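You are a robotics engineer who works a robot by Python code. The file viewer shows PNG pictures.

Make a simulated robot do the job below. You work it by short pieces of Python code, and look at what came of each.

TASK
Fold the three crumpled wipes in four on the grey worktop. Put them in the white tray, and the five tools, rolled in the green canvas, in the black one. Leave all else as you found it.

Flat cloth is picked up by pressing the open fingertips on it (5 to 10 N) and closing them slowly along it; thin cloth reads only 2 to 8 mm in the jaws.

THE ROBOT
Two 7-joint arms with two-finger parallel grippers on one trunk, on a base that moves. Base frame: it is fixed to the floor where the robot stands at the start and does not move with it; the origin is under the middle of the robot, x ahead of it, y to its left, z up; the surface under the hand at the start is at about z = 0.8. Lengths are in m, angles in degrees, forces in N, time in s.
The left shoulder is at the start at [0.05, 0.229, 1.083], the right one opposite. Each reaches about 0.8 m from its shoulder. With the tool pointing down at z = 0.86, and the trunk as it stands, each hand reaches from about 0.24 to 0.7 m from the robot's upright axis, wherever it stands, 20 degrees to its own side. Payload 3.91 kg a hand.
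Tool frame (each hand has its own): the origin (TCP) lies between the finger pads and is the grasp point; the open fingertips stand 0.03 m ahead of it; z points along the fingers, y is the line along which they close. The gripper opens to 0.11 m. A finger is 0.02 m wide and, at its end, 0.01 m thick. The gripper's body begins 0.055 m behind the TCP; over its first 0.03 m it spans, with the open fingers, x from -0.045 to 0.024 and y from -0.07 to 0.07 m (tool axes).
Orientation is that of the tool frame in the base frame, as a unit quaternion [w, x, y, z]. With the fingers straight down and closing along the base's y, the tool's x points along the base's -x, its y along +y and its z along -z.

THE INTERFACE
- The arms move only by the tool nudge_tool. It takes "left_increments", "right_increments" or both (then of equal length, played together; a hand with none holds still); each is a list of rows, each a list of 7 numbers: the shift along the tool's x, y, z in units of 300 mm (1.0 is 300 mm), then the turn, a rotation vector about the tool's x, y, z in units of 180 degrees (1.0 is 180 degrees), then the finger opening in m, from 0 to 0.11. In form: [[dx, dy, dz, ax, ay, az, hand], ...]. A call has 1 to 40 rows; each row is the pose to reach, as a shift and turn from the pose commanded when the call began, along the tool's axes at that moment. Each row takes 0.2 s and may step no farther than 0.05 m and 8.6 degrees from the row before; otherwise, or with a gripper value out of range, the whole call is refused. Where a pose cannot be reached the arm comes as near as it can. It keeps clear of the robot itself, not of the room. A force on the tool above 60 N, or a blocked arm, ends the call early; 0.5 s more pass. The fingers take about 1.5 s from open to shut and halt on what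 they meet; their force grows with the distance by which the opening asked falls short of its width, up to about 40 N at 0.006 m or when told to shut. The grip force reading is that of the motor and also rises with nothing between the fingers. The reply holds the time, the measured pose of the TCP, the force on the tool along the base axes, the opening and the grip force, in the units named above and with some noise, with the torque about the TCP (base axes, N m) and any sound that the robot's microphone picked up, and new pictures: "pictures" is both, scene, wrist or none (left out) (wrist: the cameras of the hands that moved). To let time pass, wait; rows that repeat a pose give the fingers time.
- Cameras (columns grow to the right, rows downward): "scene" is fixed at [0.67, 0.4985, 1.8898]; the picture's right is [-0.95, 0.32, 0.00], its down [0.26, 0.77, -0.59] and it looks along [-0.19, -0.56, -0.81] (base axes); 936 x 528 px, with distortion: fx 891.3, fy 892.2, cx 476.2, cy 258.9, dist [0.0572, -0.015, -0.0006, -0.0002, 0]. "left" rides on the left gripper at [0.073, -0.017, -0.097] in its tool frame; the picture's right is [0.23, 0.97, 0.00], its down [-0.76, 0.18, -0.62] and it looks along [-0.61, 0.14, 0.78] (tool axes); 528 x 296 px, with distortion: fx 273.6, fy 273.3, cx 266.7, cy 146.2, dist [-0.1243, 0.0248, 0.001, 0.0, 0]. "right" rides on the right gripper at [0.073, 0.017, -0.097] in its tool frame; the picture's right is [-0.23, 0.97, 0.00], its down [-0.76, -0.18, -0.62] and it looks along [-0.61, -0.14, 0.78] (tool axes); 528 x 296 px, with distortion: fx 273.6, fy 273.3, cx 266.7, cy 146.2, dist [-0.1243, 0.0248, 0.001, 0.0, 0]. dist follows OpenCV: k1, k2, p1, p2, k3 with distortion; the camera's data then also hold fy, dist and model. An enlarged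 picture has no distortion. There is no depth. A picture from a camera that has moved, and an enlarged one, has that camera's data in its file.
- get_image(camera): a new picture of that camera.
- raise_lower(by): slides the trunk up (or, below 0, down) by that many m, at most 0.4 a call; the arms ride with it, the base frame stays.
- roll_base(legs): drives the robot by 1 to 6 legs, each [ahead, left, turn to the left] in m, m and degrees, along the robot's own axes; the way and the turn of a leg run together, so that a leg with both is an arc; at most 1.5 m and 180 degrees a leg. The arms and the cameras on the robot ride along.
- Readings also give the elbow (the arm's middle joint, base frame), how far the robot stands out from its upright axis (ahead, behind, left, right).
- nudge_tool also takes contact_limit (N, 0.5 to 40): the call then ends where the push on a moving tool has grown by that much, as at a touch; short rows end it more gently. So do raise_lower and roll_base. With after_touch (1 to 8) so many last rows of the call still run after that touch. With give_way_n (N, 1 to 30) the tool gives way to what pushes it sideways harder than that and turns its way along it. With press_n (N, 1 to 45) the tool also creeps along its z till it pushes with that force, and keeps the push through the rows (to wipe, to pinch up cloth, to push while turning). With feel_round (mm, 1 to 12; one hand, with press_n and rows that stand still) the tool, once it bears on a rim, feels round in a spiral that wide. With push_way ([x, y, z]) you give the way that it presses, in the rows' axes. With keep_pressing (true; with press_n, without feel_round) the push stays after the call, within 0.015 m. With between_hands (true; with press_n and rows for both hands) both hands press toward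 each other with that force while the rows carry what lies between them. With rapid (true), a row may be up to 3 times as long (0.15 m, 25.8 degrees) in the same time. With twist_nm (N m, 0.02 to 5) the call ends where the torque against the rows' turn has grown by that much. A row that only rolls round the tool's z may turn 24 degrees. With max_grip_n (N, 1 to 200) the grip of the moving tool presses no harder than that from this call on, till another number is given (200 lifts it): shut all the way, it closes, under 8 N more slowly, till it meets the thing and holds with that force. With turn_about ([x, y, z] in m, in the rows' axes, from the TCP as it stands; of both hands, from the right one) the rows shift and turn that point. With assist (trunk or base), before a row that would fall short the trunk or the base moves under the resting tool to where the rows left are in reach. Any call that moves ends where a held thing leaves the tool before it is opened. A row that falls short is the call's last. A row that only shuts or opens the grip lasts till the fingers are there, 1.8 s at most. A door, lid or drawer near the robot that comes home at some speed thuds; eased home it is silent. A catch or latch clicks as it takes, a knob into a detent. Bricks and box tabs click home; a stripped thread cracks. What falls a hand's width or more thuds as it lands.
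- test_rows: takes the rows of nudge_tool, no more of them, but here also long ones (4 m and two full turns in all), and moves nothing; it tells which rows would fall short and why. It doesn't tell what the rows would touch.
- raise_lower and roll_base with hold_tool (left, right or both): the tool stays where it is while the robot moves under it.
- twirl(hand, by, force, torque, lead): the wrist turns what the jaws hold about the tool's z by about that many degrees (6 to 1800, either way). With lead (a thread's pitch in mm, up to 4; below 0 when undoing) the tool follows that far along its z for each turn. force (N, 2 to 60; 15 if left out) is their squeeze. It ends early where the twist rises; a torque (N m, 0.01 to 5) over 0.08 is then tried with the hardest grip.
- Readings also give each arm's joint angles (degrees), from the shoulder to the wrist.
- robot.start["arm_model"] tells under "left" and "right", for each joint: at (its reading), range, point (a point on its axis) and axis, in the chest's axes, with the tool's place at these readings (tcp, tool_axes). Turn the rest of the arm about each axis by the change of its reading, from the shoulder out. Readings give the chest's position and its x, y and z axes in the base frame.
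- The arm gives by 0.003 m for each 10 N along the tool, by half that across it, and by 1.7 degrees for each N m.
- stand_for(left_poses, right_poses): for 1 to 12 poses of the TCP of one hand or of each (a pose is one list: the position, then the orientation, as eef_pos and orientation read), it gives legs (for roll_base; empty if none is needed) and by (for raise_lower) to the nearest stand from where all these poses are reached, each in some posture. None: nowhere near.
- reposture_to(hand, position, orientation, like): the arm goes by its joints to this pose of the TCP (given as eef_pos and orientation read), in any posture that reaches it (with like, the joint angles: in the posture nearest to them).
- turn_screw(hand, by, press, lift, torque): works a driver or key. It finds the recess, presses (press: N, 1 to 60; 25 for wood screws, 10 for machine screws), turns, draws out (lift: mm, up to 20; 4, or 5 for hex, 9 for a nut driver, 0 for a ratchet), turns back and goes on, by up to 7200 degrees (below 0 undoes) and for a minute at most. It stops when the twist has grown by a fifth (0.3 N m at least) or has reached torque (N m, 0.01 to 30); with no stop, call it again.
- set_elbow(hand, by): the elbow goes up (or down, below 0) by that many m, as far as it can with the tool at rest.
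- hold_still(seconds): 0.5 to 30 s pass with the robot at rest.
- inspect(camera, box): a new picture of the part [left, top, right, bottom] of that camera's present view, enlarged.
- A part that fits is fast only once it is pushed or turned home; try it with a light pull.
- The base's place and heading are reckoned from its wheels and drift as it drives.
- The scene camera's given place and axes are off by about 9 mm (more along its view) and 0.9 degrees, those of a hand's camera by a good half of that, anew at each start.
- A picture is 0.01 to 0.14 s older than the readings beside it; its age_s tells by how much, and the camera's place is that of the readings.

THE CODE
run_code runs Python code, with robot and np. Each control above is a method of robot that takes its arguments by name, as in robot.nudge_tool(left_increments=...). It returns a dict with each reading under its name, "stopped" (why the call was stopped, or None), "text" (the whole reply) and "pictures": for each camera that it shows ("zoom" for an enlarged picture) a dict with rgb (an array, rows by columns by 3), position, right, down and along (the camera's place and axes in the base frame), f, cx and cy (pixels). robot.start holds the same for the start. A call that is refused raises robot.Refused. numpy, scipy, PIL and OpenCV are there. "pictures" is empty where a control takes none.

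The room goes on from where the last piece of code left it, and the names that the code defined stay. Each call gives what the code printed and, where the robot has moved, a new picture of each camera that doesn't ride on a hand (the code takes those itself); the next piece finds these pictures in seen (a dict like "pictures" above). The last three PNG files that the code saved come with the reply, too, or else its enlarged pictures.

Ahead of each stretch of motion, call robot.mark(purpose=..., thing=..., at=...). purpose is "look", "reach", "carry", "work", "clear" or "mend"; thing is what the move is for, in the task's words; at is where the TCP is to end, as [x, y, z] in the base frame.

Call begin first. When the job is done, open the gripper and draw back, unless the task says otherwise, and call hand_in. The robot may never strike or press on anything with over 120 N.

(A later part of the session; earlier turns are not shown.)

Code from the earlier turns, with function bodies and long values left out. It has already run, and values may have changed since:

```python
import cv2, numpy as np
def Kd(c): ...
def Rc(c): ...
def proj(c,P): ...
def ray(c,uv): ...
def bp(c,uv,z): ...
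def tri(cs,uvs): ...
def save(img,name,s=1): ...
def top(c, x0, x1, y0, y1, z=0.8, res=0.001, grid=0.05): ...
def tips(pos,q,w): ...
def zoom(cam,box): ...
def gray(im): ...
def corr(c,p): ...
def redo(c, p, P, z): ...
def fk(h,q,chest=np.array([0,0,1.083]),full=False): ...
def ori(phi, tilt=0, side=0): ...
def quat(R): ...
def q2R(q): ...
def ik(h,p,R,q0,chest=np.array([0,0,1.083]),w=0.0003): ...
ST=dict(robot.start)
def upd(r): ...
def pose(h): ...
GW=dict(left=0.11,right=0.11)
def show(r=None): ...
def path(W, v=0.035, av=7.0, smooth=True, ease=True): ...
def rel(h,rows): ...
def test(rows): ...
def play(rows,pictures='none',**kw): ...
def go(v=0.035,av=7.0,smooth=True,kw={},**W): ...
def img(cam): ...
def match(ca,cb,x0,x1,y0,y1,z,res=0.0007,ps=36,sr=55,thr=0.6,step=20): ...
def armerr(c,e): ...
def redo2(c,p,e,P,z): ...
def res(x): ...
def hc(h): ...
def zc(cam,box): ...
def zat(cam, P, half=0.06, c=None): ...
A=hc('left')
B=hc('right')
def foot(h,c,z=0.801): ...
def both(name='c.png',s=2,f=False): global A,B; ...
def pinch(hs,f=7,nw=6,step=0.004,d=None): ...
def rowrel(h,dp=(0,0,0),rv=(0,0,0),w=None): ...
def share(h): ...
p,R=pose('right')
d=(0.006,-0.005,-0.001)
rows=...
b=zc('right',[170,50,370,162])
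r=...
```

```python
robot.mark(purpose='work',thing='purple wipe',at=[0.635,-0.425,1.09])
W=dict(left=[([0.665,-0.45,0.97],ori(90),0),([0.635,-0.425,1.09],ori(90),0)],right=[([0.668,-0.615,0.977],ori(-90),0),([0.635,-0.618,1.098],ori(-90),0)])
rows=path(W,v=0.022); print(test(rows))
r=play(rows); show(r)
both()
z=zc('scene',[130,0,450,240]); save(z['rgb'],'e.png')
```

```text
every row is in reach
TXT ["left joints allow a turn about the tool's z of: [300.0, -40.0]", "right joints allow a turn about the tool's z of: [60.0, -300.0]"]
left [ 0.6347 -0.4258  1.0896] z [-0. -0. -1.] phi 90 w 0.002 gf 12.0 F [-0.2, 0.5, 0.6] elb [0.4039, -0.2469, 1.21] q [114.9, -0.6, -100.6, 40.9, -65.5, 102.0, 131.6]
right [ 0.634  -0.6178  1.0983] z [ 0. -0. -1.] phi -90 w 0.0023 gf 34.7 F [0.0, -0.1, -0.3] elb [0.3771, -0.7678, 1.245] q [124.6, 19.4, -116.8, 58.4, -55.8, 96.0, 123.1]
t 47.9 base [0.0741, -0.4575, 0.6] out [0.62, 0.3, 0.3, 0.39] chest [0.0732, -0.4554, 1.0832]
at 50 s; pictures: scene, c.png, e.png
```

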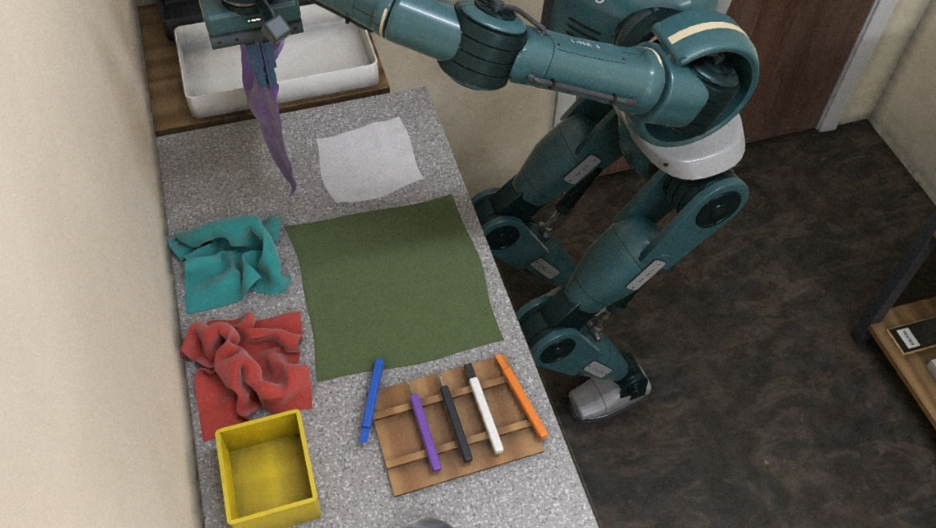

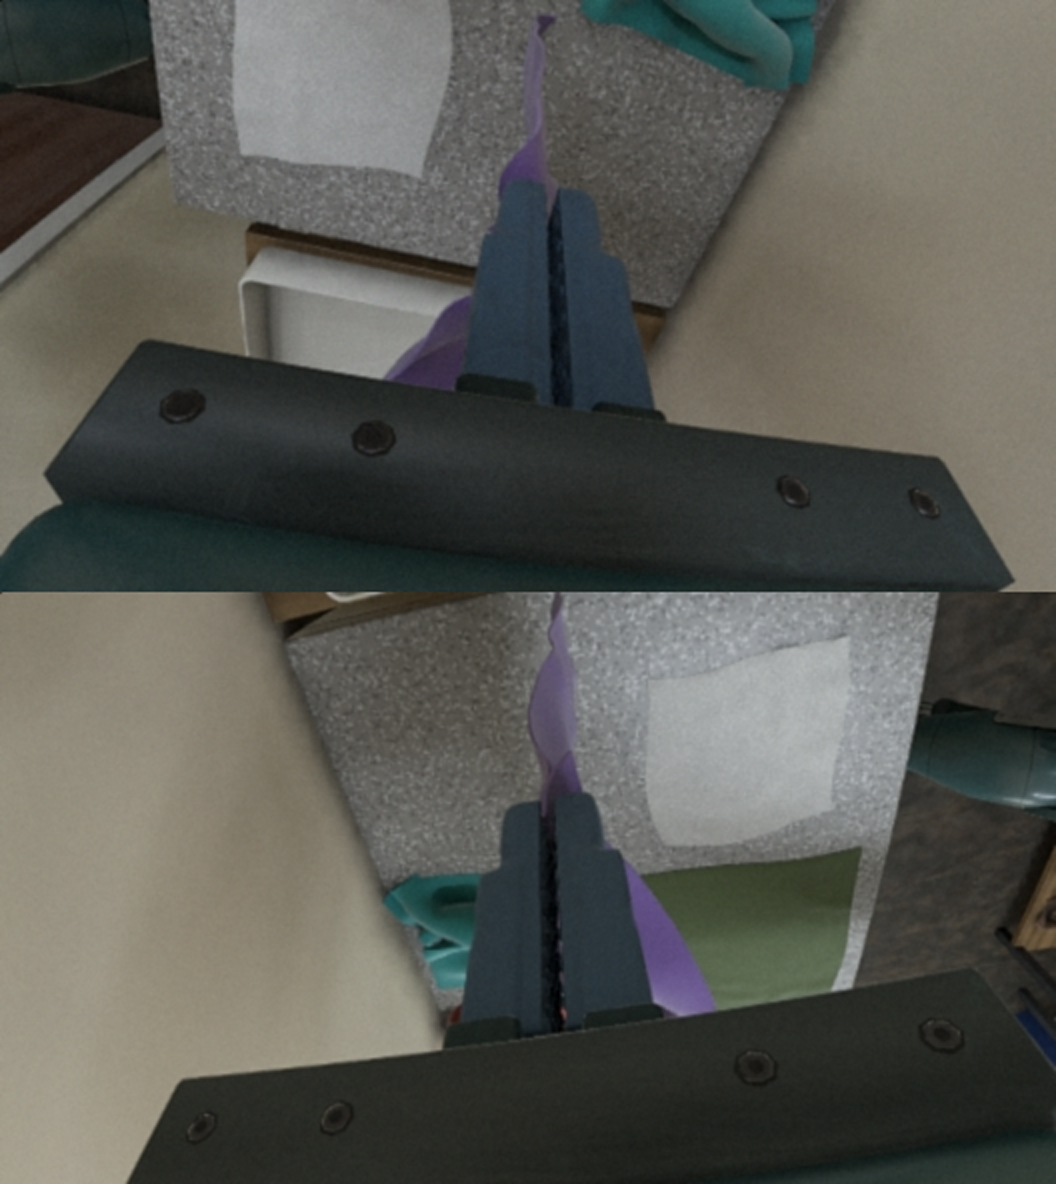

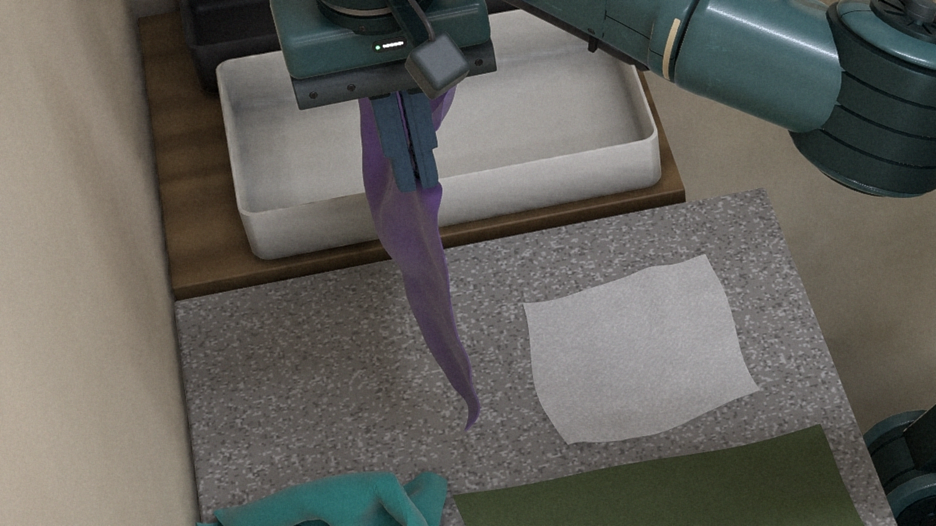

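```python
print(tri([A,z],[[277,8.5],[466,431]]))
a=zc('left',[220,0,340,68]); b=zc('right',[220,0,340,68]); z2=zc('scene',[250,140,350,210])
save(np.vstack([a['rgb'],b['rgb']]),'c.png',1.5); save(z2['rgb'],'e.png')
```

```text
(array([ 0.6371, -0.4163,  0.8416]), [array([-2.6, -1.1]), array([-5. ,  0.3])])
at 50 s; pictures: c.png, e.png
```

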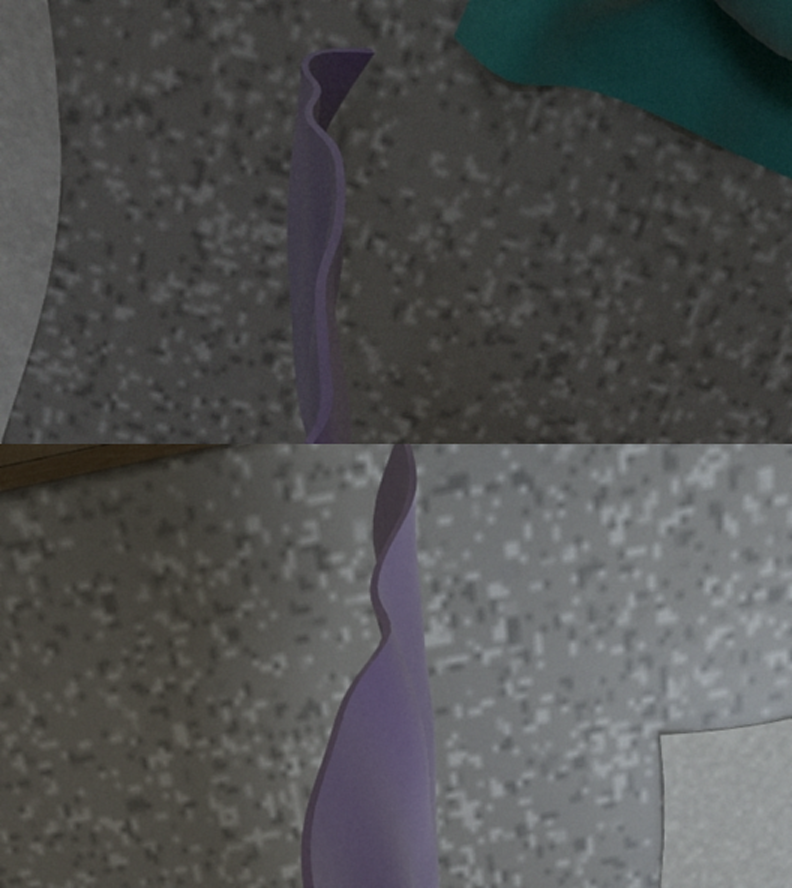

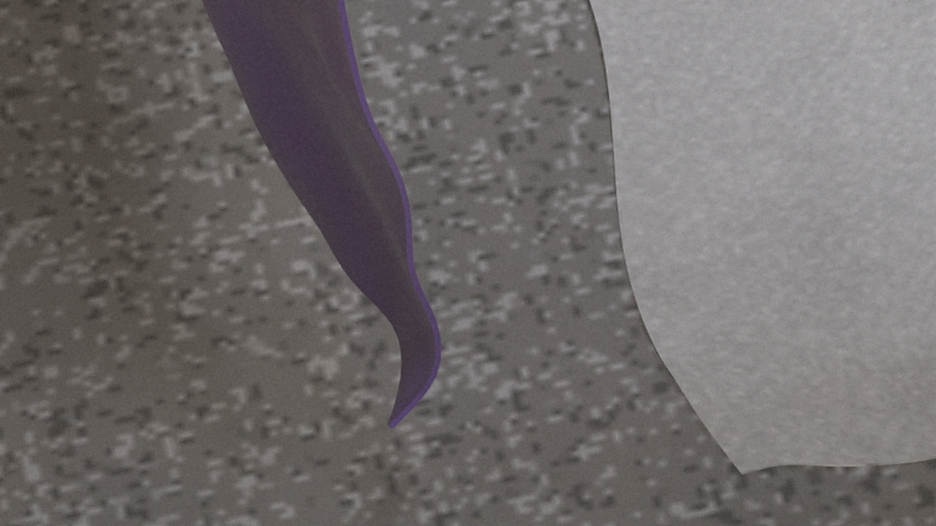

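```python
ZO=dict(left=0.796,right=0.804); PH=dict(left=90,right=-90)
def tp(h,x,y,hh,tilt=0,w=0.0,phi=None,side=0):
    R=ori(PH[h] if phi is None else phi,tilt,side); return (np.array([x,y,ZO[h]+hh])-0.03*R[:,2],R,w)
robot.mark(purpose='work',thing='purple wipe',at=[0.70,-0.412,0.935])
yl,yr=-0.412,-0.622
r=go(v=0.015,left=[tp('left',0.585,yl,0.232)],right=[tp('right',0.585,yr,0.224)])
both()
z=zc('scene',[130,0,450,240]); save(z['rgb'],'e.png')
```

```text
TXT ["left joints allow a turn about the tool's z of: [320.0, -30.0]", "right joints allow a turn about the tool's z of: [50.0, -310.0]"]
left [ 0.5851 -0.4117  1.0577] z [ 0. -0. -1.] phi 90 w 0.002 gf 11.7 F [0.1, 0.0, 0.0] elb [0.3992, -0.178, 1.213] q [115.8, 12.1, -100.2, 68.7, -65.0, 95.1, 144.8]
right [ 0.5849 -0.6215  1.0569] z [-0.  0. -1.] phi -90 w 0.0023 gf 35.1 F [-0.3, 0.1, -0.3] elb [0.353, -0.8129, 1.249] q [128.3, 28.1, -120.0, 80.1, -55.6, 87.6, 132.7]
t 51.2 base [0.0741, -0.4575, 0.6] out [0.57, 0.3, 0.34, 0.43] chest [0.0732, -0.4553, 1.0826]
at 52 s; pictures: scene, c.png, e.png
```

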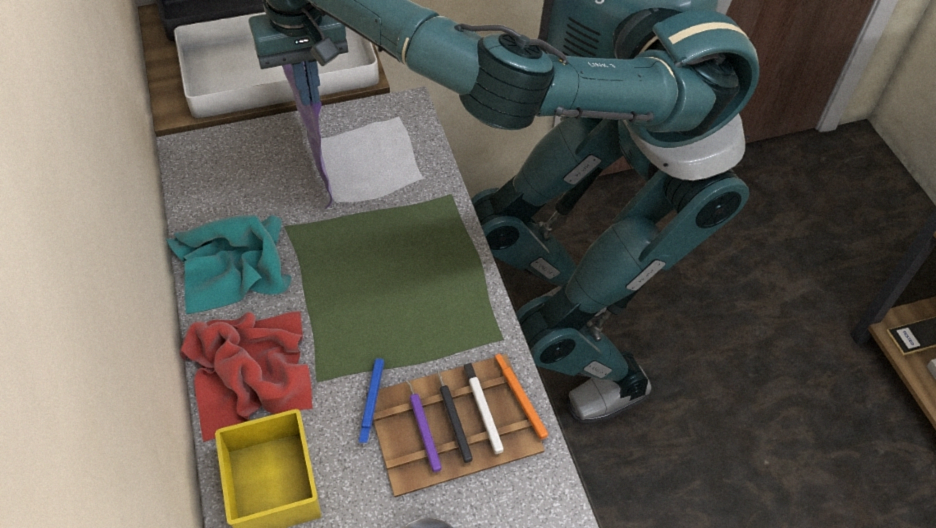

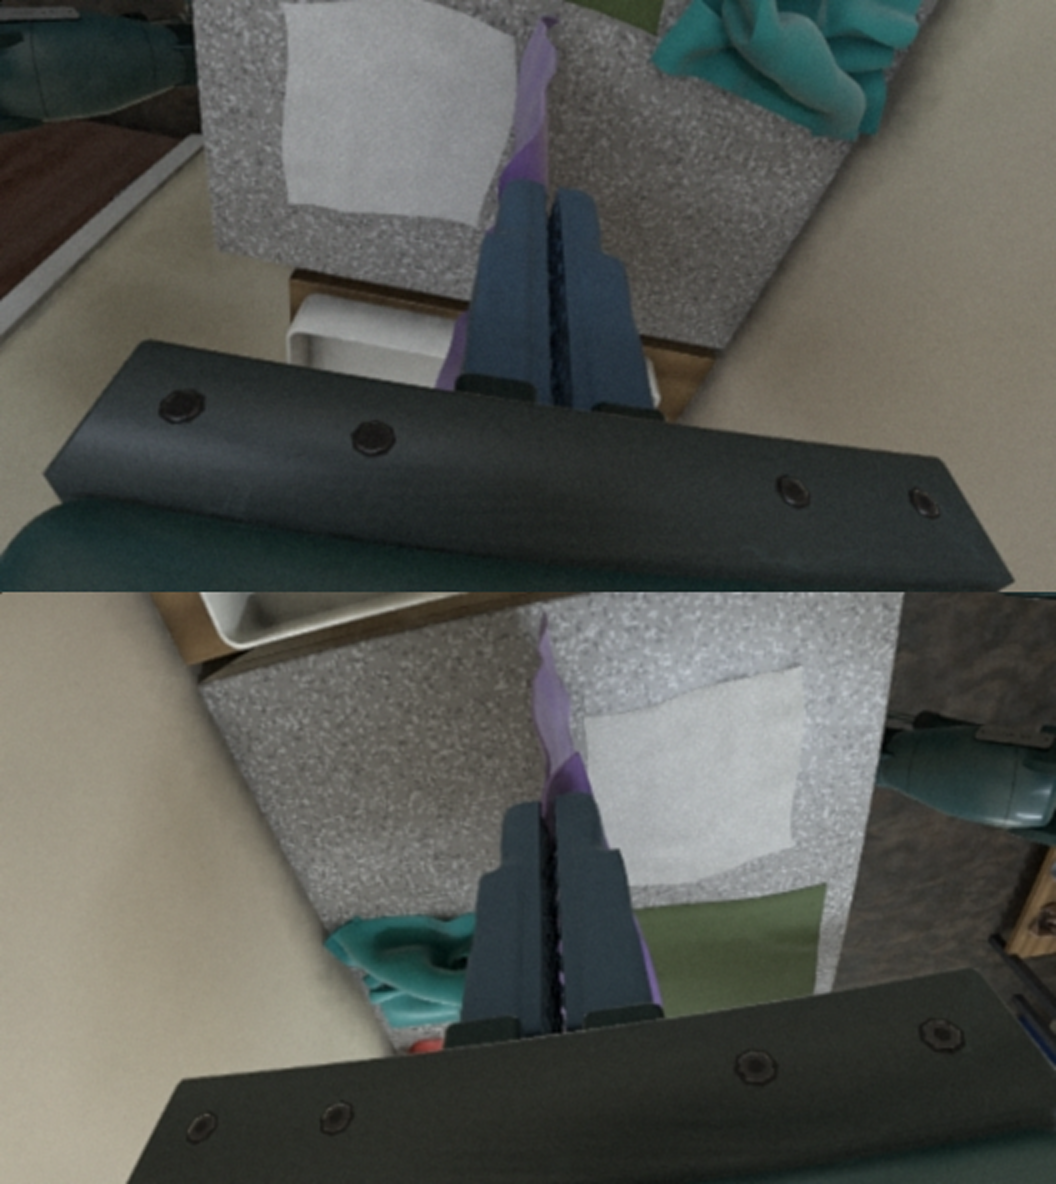

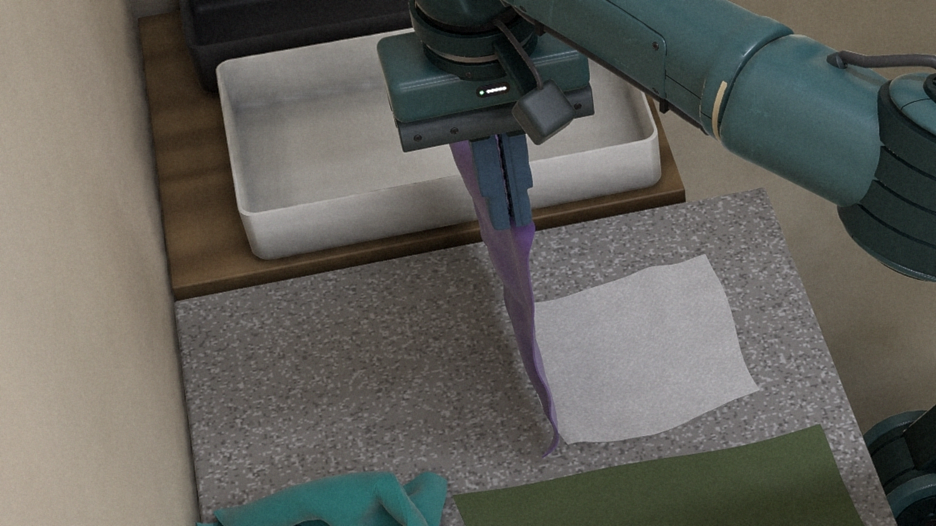

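```python
yl,yr=-0.407,-0.621
pts=[(0.592,0.218,0),(0.622,0.202,2),(0.662,0.163,7),(0.718,0.105,14)]
W=dict(left=[tp('left',x,yl,h,t) for x,h,t in pts],right=[tp('right',x,yr,h-0.007,t) for x,h,t in pts])
rows=path(W,v=0.013); print(test(rows))
r=play(rows); show(r)
both()
z=zc('scene',[130,60,400,240]); save(z['rgb'],'e.png')
save(np.hstack([top(c,0.53,0.78,-0.68,-0.35,zz,0.0005) for c,zz in((A,0.797),(B,0.805))]),'t.png')
```

```text
every row is in reach
TXT ["left joints allow a turn about the tool's z of: [300.0, -40.0]", "right joints allow a turn about the tool's z of: [50.0, -300.0]"]
left [ 0.7105 -0.4066  0.93  ] z [ 0.24  0.   -0.97] phi 90 w 0.002 gf 11.6 F [0.1, -0.6, 0.4] elb [0.4278, -0.223, 1.1341] q [100.7, 3.6, -107.5, 47.8, -80.3, 74.7, 132.8]
right [ 0.7111 -0.6214  0.932 ] z [ 0.24 -0.   -0.97] phi -90 w 0.0023 gf 35.4 F [0.0, -0.1, 0.0] elb [0.4099, -0.77, 1.1718] q [109.7, 19.5, -123.3, 61.5, -69.0, 65.9, 126.3]
t 55.8 base [0.074, -0.4575, 0.6] out [0.68, 0.3, 0.3, 0.39] chest [0.0731, -0.4553, 1.0826]
at 56 s; pictures: scene, c.png, e.png, t.png
```

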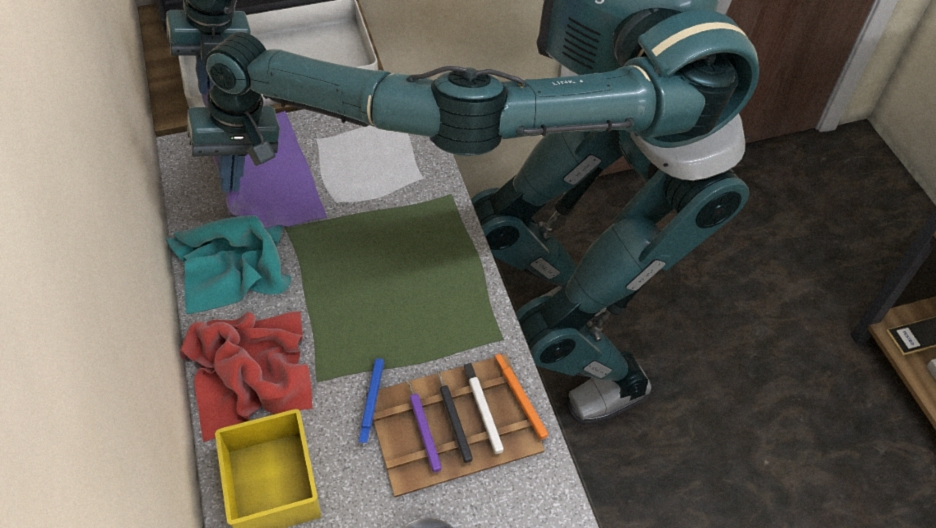

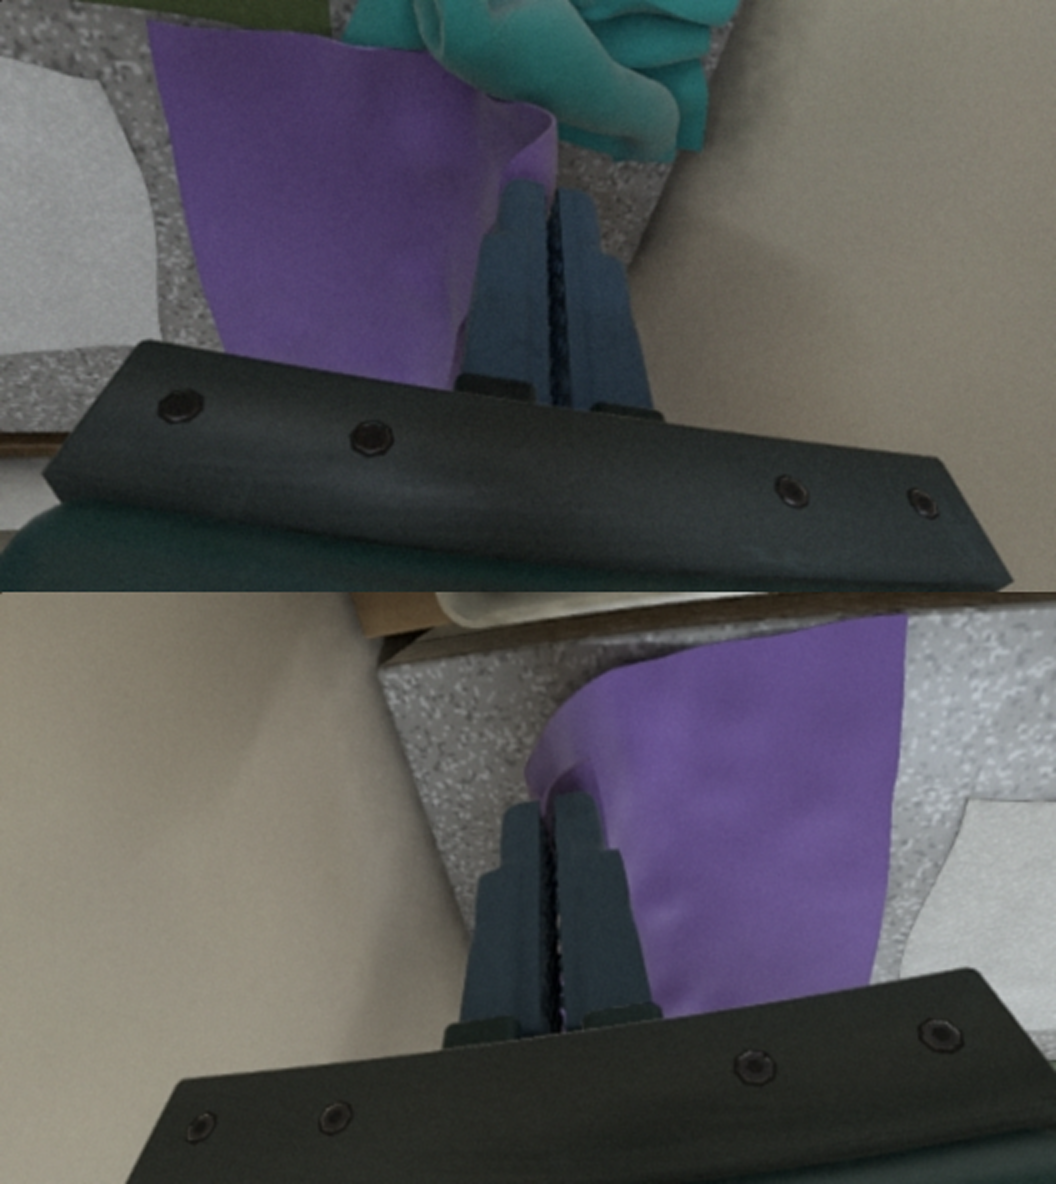

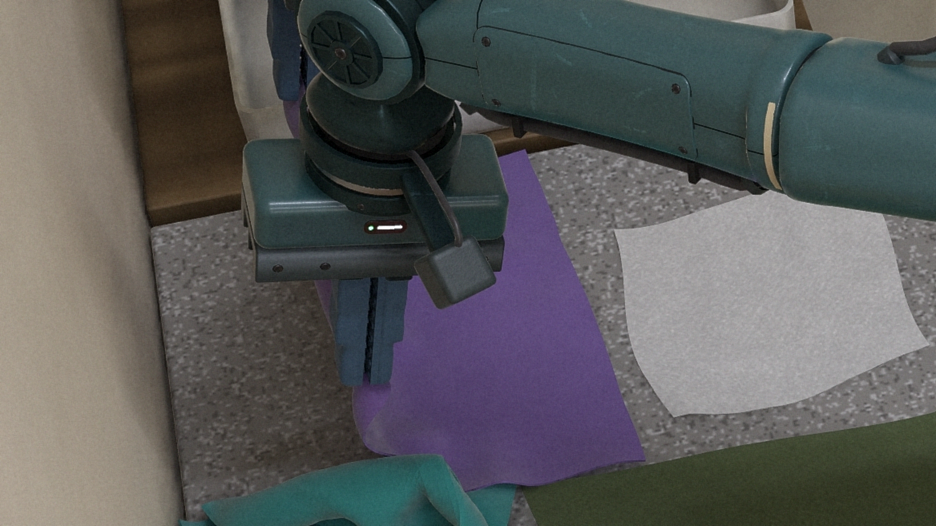

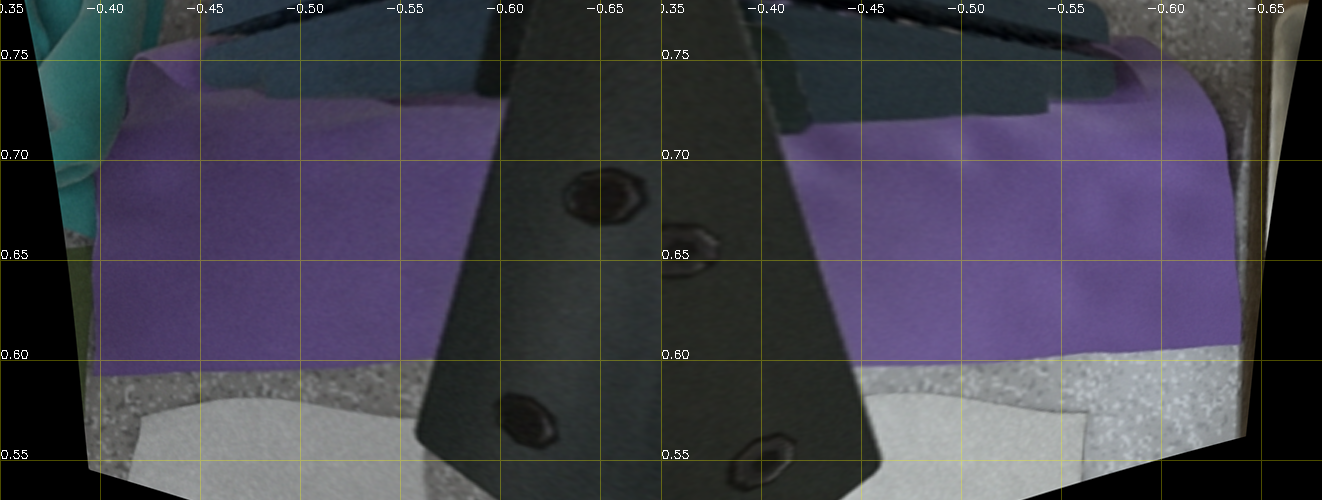

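```python
robot.mark(purpose='work',thing='purple wipe',at=[0.616,-0.407,0.835])
yl,yr=-0.407,-0.622
W=dict(left=[tp('left',x,yl,h,t) for x,h,t in[(0.682,0.085,9),(0.640,0.052,3),(0.614,0.022,0),(0.616,0.010,0)]],
       right=[tp('right',x,yr,h,t) for x,h,t in[(0.693,0.08,9),(0.659,0.049,3),(0.637,0.022,0),(0.639,0.010,0)]])
rows=path(W,v=0.012); r=play(rows); show(r)
both()
z=zc('scene',[130,60,400,240]); save(z['rgb'],'e.png')
a=zc('left',[170,30,370,142]);b=zc('right',[170,40,370,152])
save(np.clip(np.vstack([a['rgb'],b['rgb']])*1.4,0,255).astype(np.uint8),'d.png',1.6)
```

```text
TXT ["left joints allow a turn about the tool's z of: [310.0, -30.0]", "right joints allow a turn about the tool's z of: [50.0, -300.0]"]
left [ 0.6163 -0.4073  0.8368] z [ 0. -0. -1.] phi 90 w 0.002 gf 12.2 F [0.0, -0.1, 0.4] elb [0.428, -0.1861, 1.1061] q [95.5, 10.5, -111.1, 67.3, -76.7, 73.6, 143.7]
right [ 0.6385 -0.6213  0.8445] z [ 0.01  0.   -1.  ] phi -90 w 0.0023 gf 35.5 F [-0.3, -0.1, -0.2] elb [0.4119, -0.7861, 1.1449] q [104.5, 22.7, -126.2, 71.4, -65.8, 66.5, 129.9]
t 59.4 base [0.0741, -0.4575, 0.6] out [0.62, 0.3, 0.34, 0.41] chest [0.0732, -0.4554, 1.0832]
at 59 s; pictures: scene, c.png, e.png, d.png
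```

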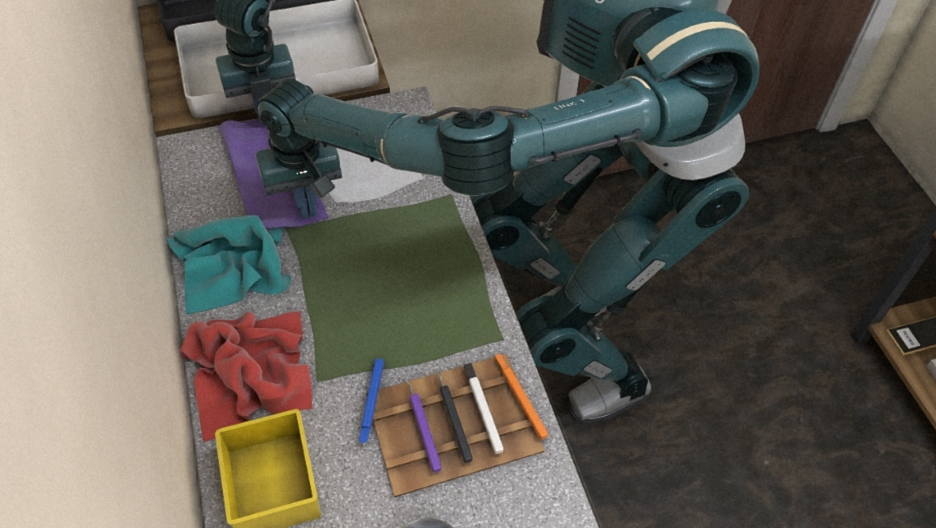

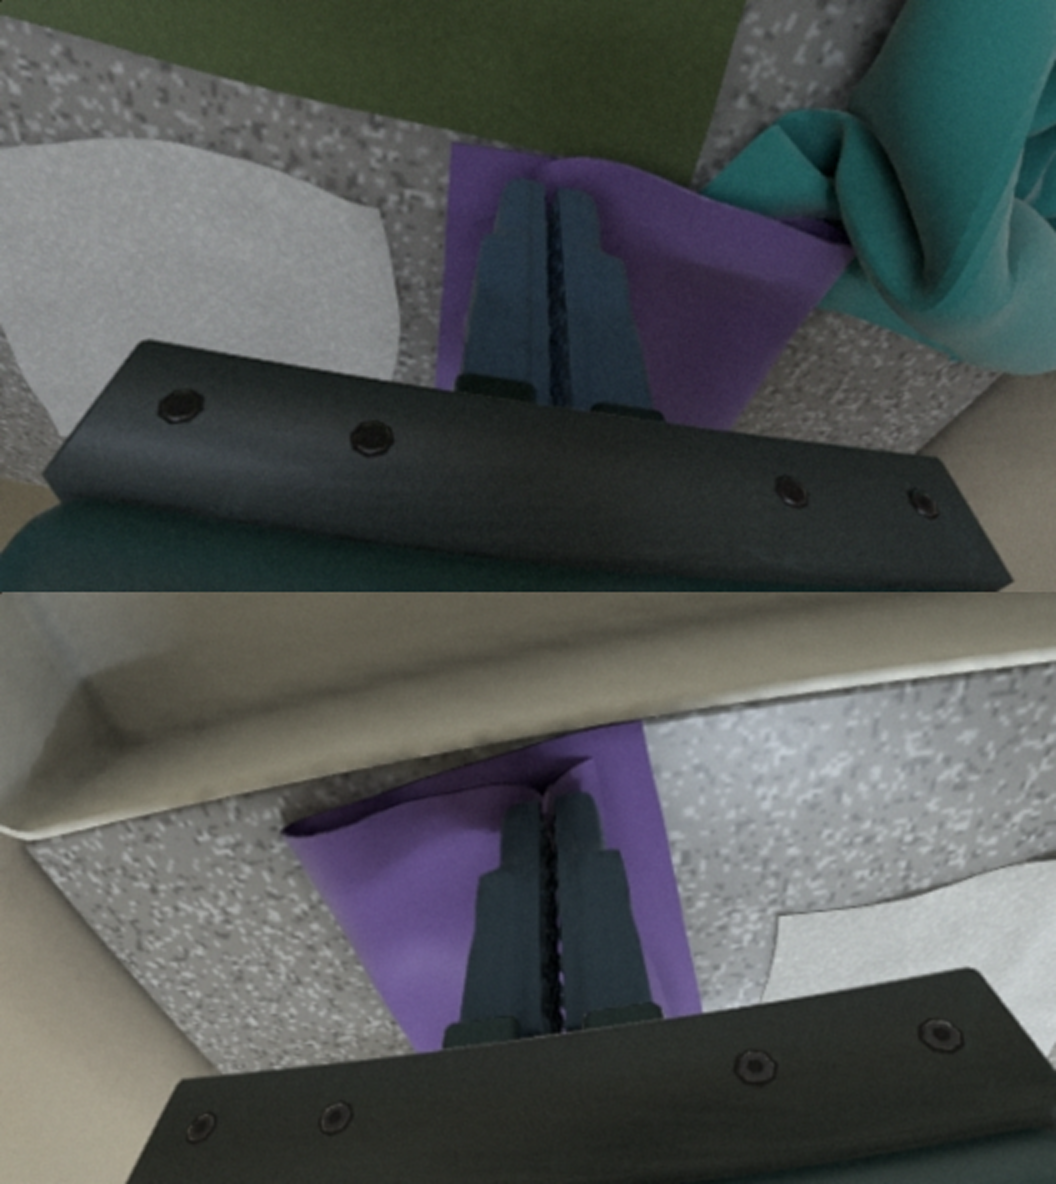

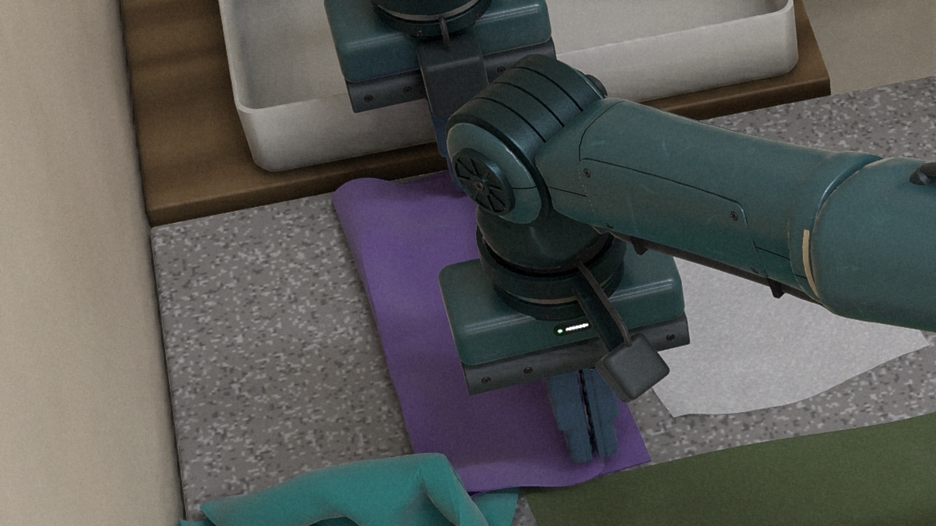

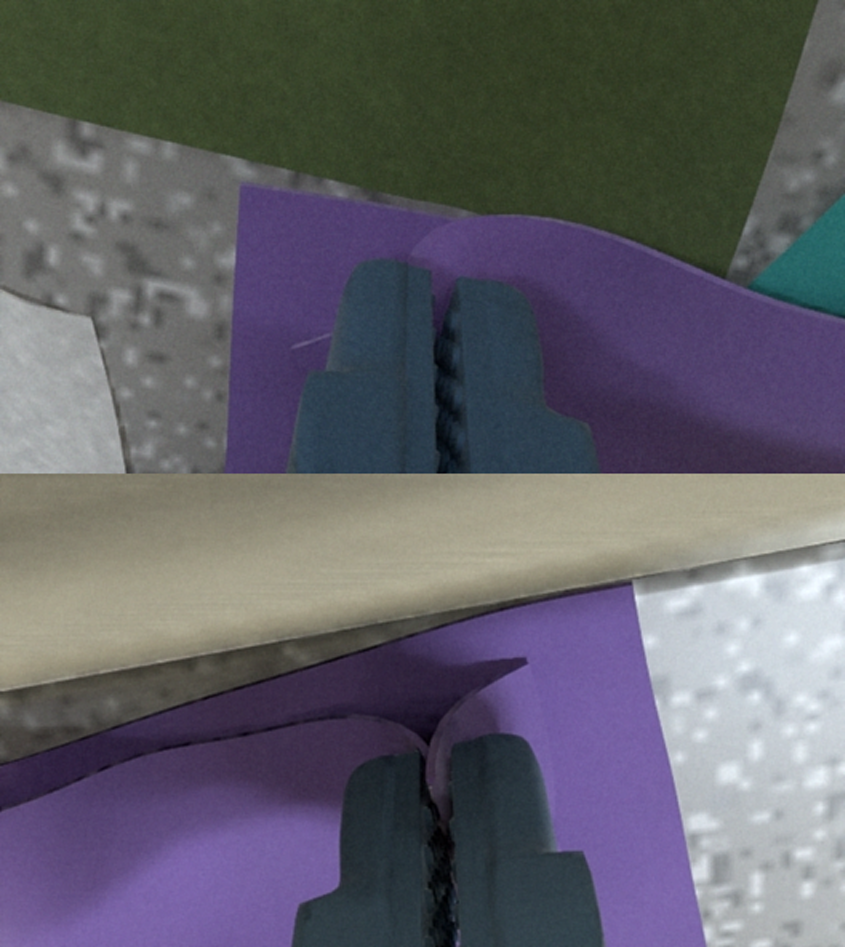

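```python
robot.mark(purpose='clear',thing='purple wipe',at=[0.60,-0.407,0.90])
r=go(v=0.008,left=[tp('left',0.614,-0.405,0.005)],right=[tp('right',0.635,-0.626,0.005)])
rows=dict(left=[tp('left',0.614-w/2+0.001,-0.405,0.005,w=w) for w in(0.008,0.016,0.024,0.03,0.03)],right=[tp('right',0.635-w/2+0.001,-0.626,0.005,w=w) for w in(0.008,0.016,0.024,0.03,0.03)])
r=play(rows); show(r)
a=zc('left',[170,30,370,142]);b=zc('right',[170,40,370,152])
save(np.clip(np.vstack([a['rgb'],b['rgb']])*1.4,0,255).astype(np.uint8),'d.png',1.6)
```

```text
TXT ["left joints allow a turn about the tool's z of: [310.0, -30.0]", "right joints allow a turn about the tool's z of: [50.0, -300.0]"]
left [ 0.6137 -0.4057  0.8306] z [ 0.  0. -1.] phi 90 w 0.002 gf 11.7 F [0.3, -2.5, 0.7] elb [0.428, -0.184, 1.1038] q [95.2, 10.8, -111.6, 68.3, -77.4, 72.9, 144.4]
right [ 0.6352 -0.6253  0.839 ] z [-0.01  0.   -1.  ] phi -90 w 0.0023 gf 34.4 F [-0.5, 2.2, 0.1] elb [0.4111, -0.7888, 1.1431] q [104.1, 23.2, -126.5, 71.8, -65.8, 66.4, 129.6]
t 60.4 base [0.074, -0.4575, 0.6] out [0.62, 0.3, 0.34, 0.41] chest [0.0732, -0.4554, 1.0832]
TXT ["left joints allow a turn about the tool's z of: [320.0, -40.0]", "right joints allow a turn about the tool's z of: [40.0, -300.0]"]
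left [ 0.6004 -0.4045  0.8307] z [-0.  0. -1.] phi 90 w 0.0296 gf 0.0 F [0.1, 0.2, 0.2] elb [0.4271, -0.176, 1.1069] q [96.0, 12.2, -111.8, 72.4, -77.7, 72.7, 146.4]
right [ 0.6217 -0.627   0.8393] z [ 0. -0. -1.] phi -90 w 0.0299 gf 0.1 F [-0.4, -0.3, 0.1] elb [0.4059, -0.8011, 1.146] q [105.2, 25.5, -126.1, 77.0, -68.4, 65.6, 132.7]
t 61.8 base [0.0741, -0.4575, 0.6] out [0.6, 0.3, 0.35, 0.42] chest [0.0733, -0.4554, 1.0825]
at 62 s; pictures: scene, d.png
```

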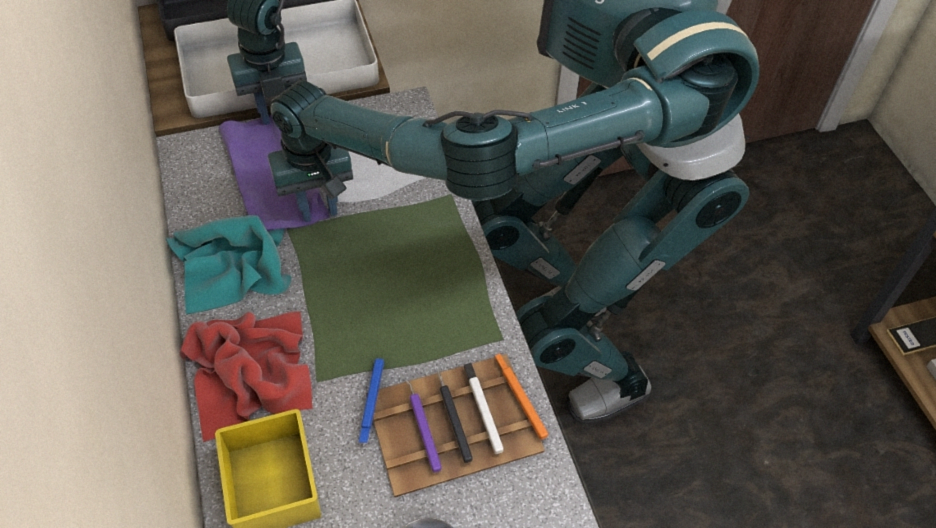

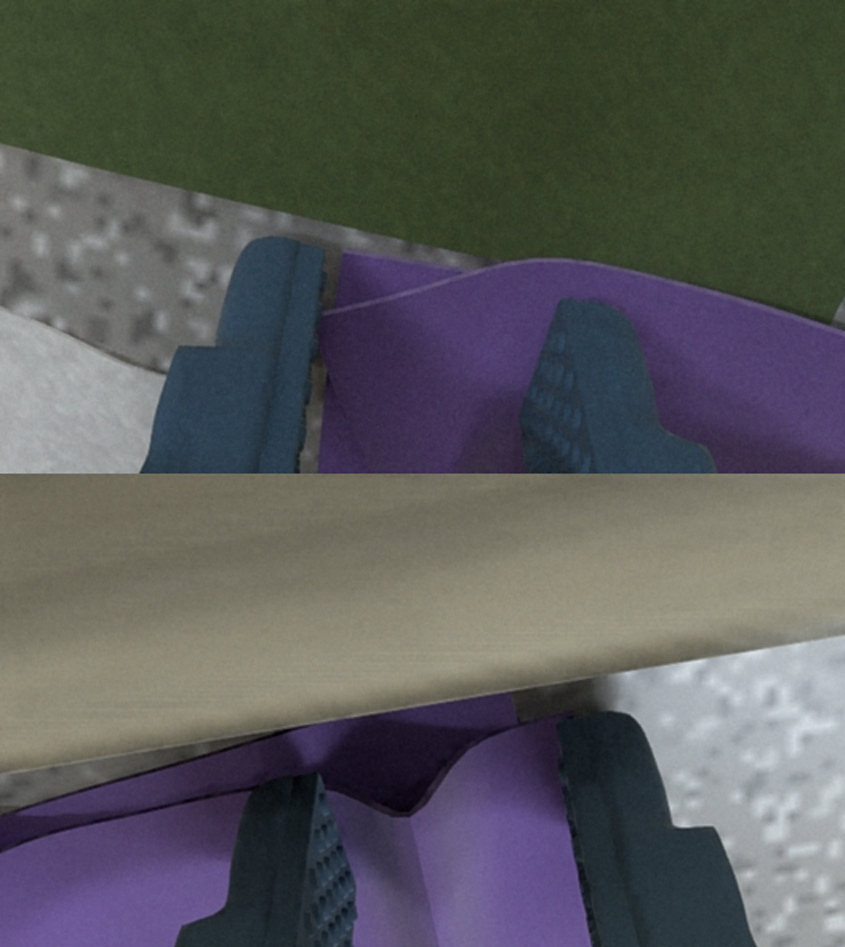

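```python
robot.mark(purpose='reach',thing='purple wipe',at=[0.655,-0.518,0.92])
W=dict(left=[tp('left',0.60,-0.402,0.04,w=0.03),tp('left',0.615,-0.34,0.11,w=0.04),tp('left',0.635,-0.27,0.15,w=0.05)],
       right=[tp('right',0.622,-0.625,0.04,w=0.03),tp('right',0.64,-0.575,0.08,w=0.04,phi=-45),tp('right',0.655,-0.518,0.085,w=0.055,phi=0)])
rows=path(W,v=0.03,av=8); print(test(rows)); r=play(rows); show(r)
both()
z=zc('scene',[130,60,400,240]); save(z['rgb'],'e.png')
save(np.hstack([top(c,0.55,0.78,-0.68,-0.35,zz,0.0005) for c,zz in((A,0.798),(B,0.806))]),'t.png')
```

```text
every row is in reach
TXT ["left joints allow a turn about the tool's z of: [300.0, -40.0]", "right joints allow a turn about the tool's z of: [130.0, -210.0]"]
left [ 0.6349 -0.27    0.9761] z [ 0.  0. -1.] phi 90 w 0.0496 gf 0.1 F [0.1, 0.3, 0.2] elb [0.3902, -0.0949, 1.1671] q [108.6, 28.0, -106.6, 70.2, -72.0, 88.5, 129.1]
right [ 0.6542 -0.5176  0.9185] z [ 0. -0. -1.] phi -0 w 0.0548 gf 0.1 F [-0.4, 0.0, -0.2] elb [0.4279, -0.7129, 1.1431] q [102.5, 9.3, -110.2, 56.9, -69.5, 82.1, 44.5]
t 64.9 base [0.074, -0.4575, 0.6] out [0.68, 0.3, 0.43, 0.33] chest [0.0733, -0.4552, 1.0825]
at 65 s; pictures: scene, c.png, e.png, t.png
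```

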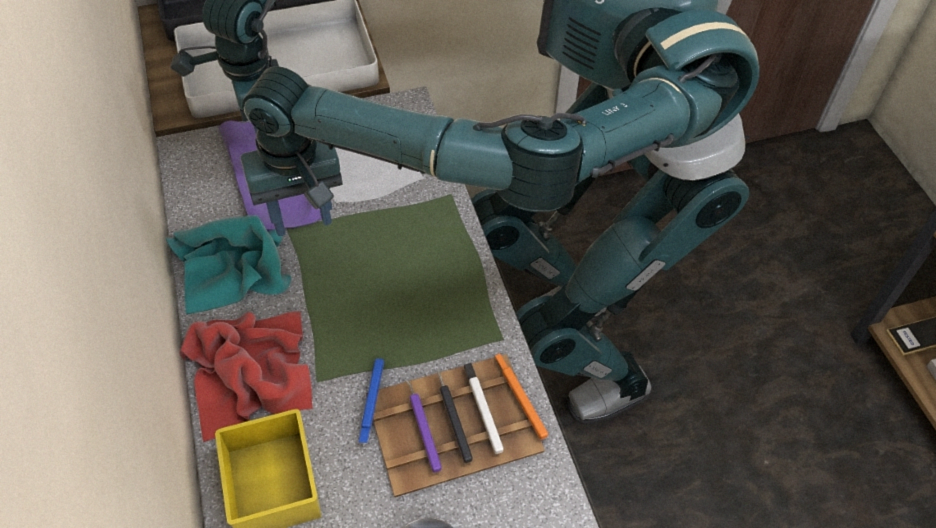

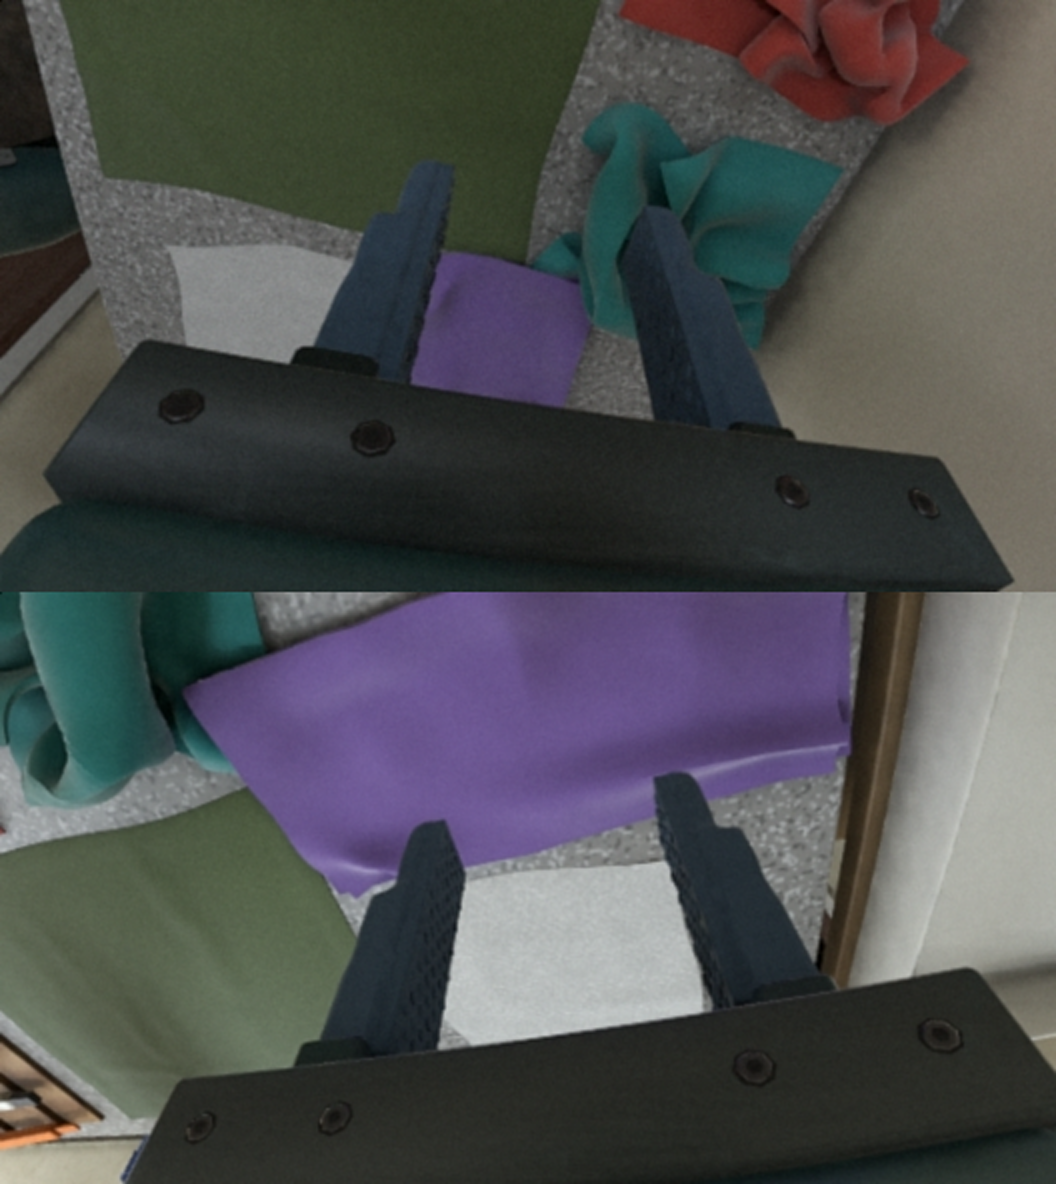

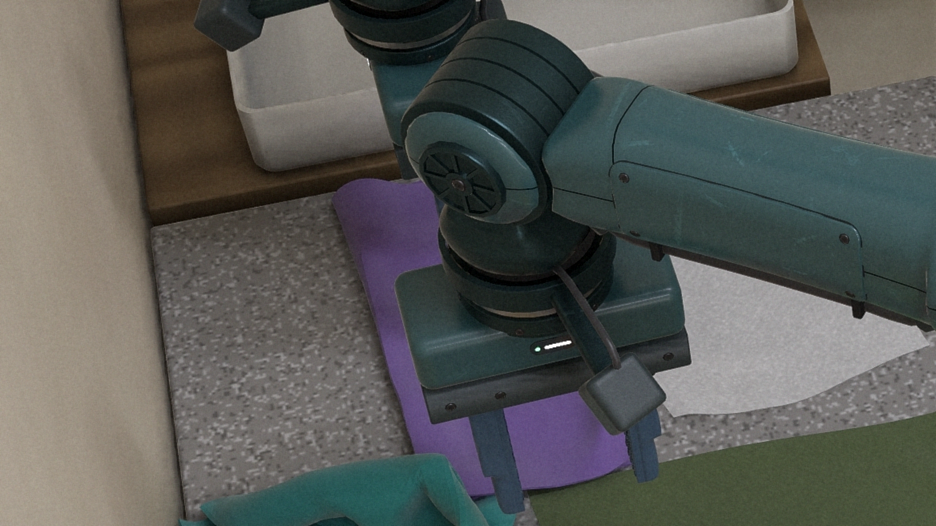

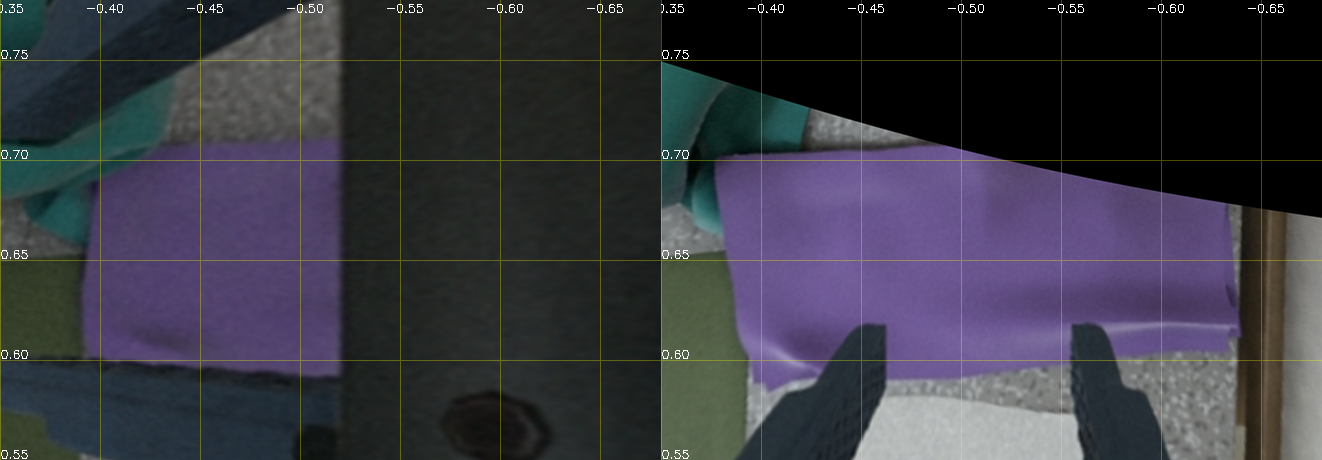

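```python
robot.mark(purpose='reach',thing='purple wipe',at=[0.651,-0.513,0.836])
r=go(v=0.025,right=[tp('right',0.652,-0.513,0.007,w=0.055,phi=3.5)])
r=upd(robot.nudge_tool(right_increments=[rowrel('right')]*6,press_n=9,pictures='none'))
print(ST['t'],ST['right_wrist_force'],ST['right_ft_torque'],share('right'),pose('right')[0])
r=upd(robot.nudge_tool(right_increments=[rowrel('right',w=w) for w in(0.05,0.045,0.04,0.035,0.03,0.025)],press_n=9,pictures='none')); GW['right']=0.025
print(ST['t'],ST['right_wrist_force'],ST['right_ft_torque'],share('right'),pose('right')[0],ST['right_grip_width'])
both()
```

```text
TXT ["right joints allow a turn about the tool's z of: [130.0, -210.0]"]
left [ 0.6349 -0.2703  0.976 ] z [ 0.  0. -1.] phi 90 w 0.0496 gf 0.0 F [-0.2, 0.1, 0.5] elb [0.3898, -0.0959, 1.1668] q [108.6, 27.9, -106.7, 70.2, -72.1, 88.5, 129.2]
right [ 0.6523 -0.5132  0.841 ] z [ 0.  0. -1.] phi 4 w 0.0548 gf 0.1 F [-0.4, 0.0, -0.1] elb [0.4342, -0.707, 1.1029] q [95.1, 8.2, -112.3, 56.4, -73.4, 75.1, 41.9]
t 66.4 base [0.074, -0.4575, 0.6] out [0.68, 0.3, 0.43, 0.33] chest [0.0733, -0.4554, 1.0825]
67.7 [-2.3, -1.4, 9.2] [0.12, -0.01, 0.04] [0.0086 0.0176] [ 0.6523 -0.5132  0.8354]
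70.3 [-1.0, 0.1, 8.2] [0.03, -0.04, 0.0] [0.0085 0.0033] [ 0.6524 -0.5128  0.8355] 0.0235
at 70 s; pictures: scene, c.png
```

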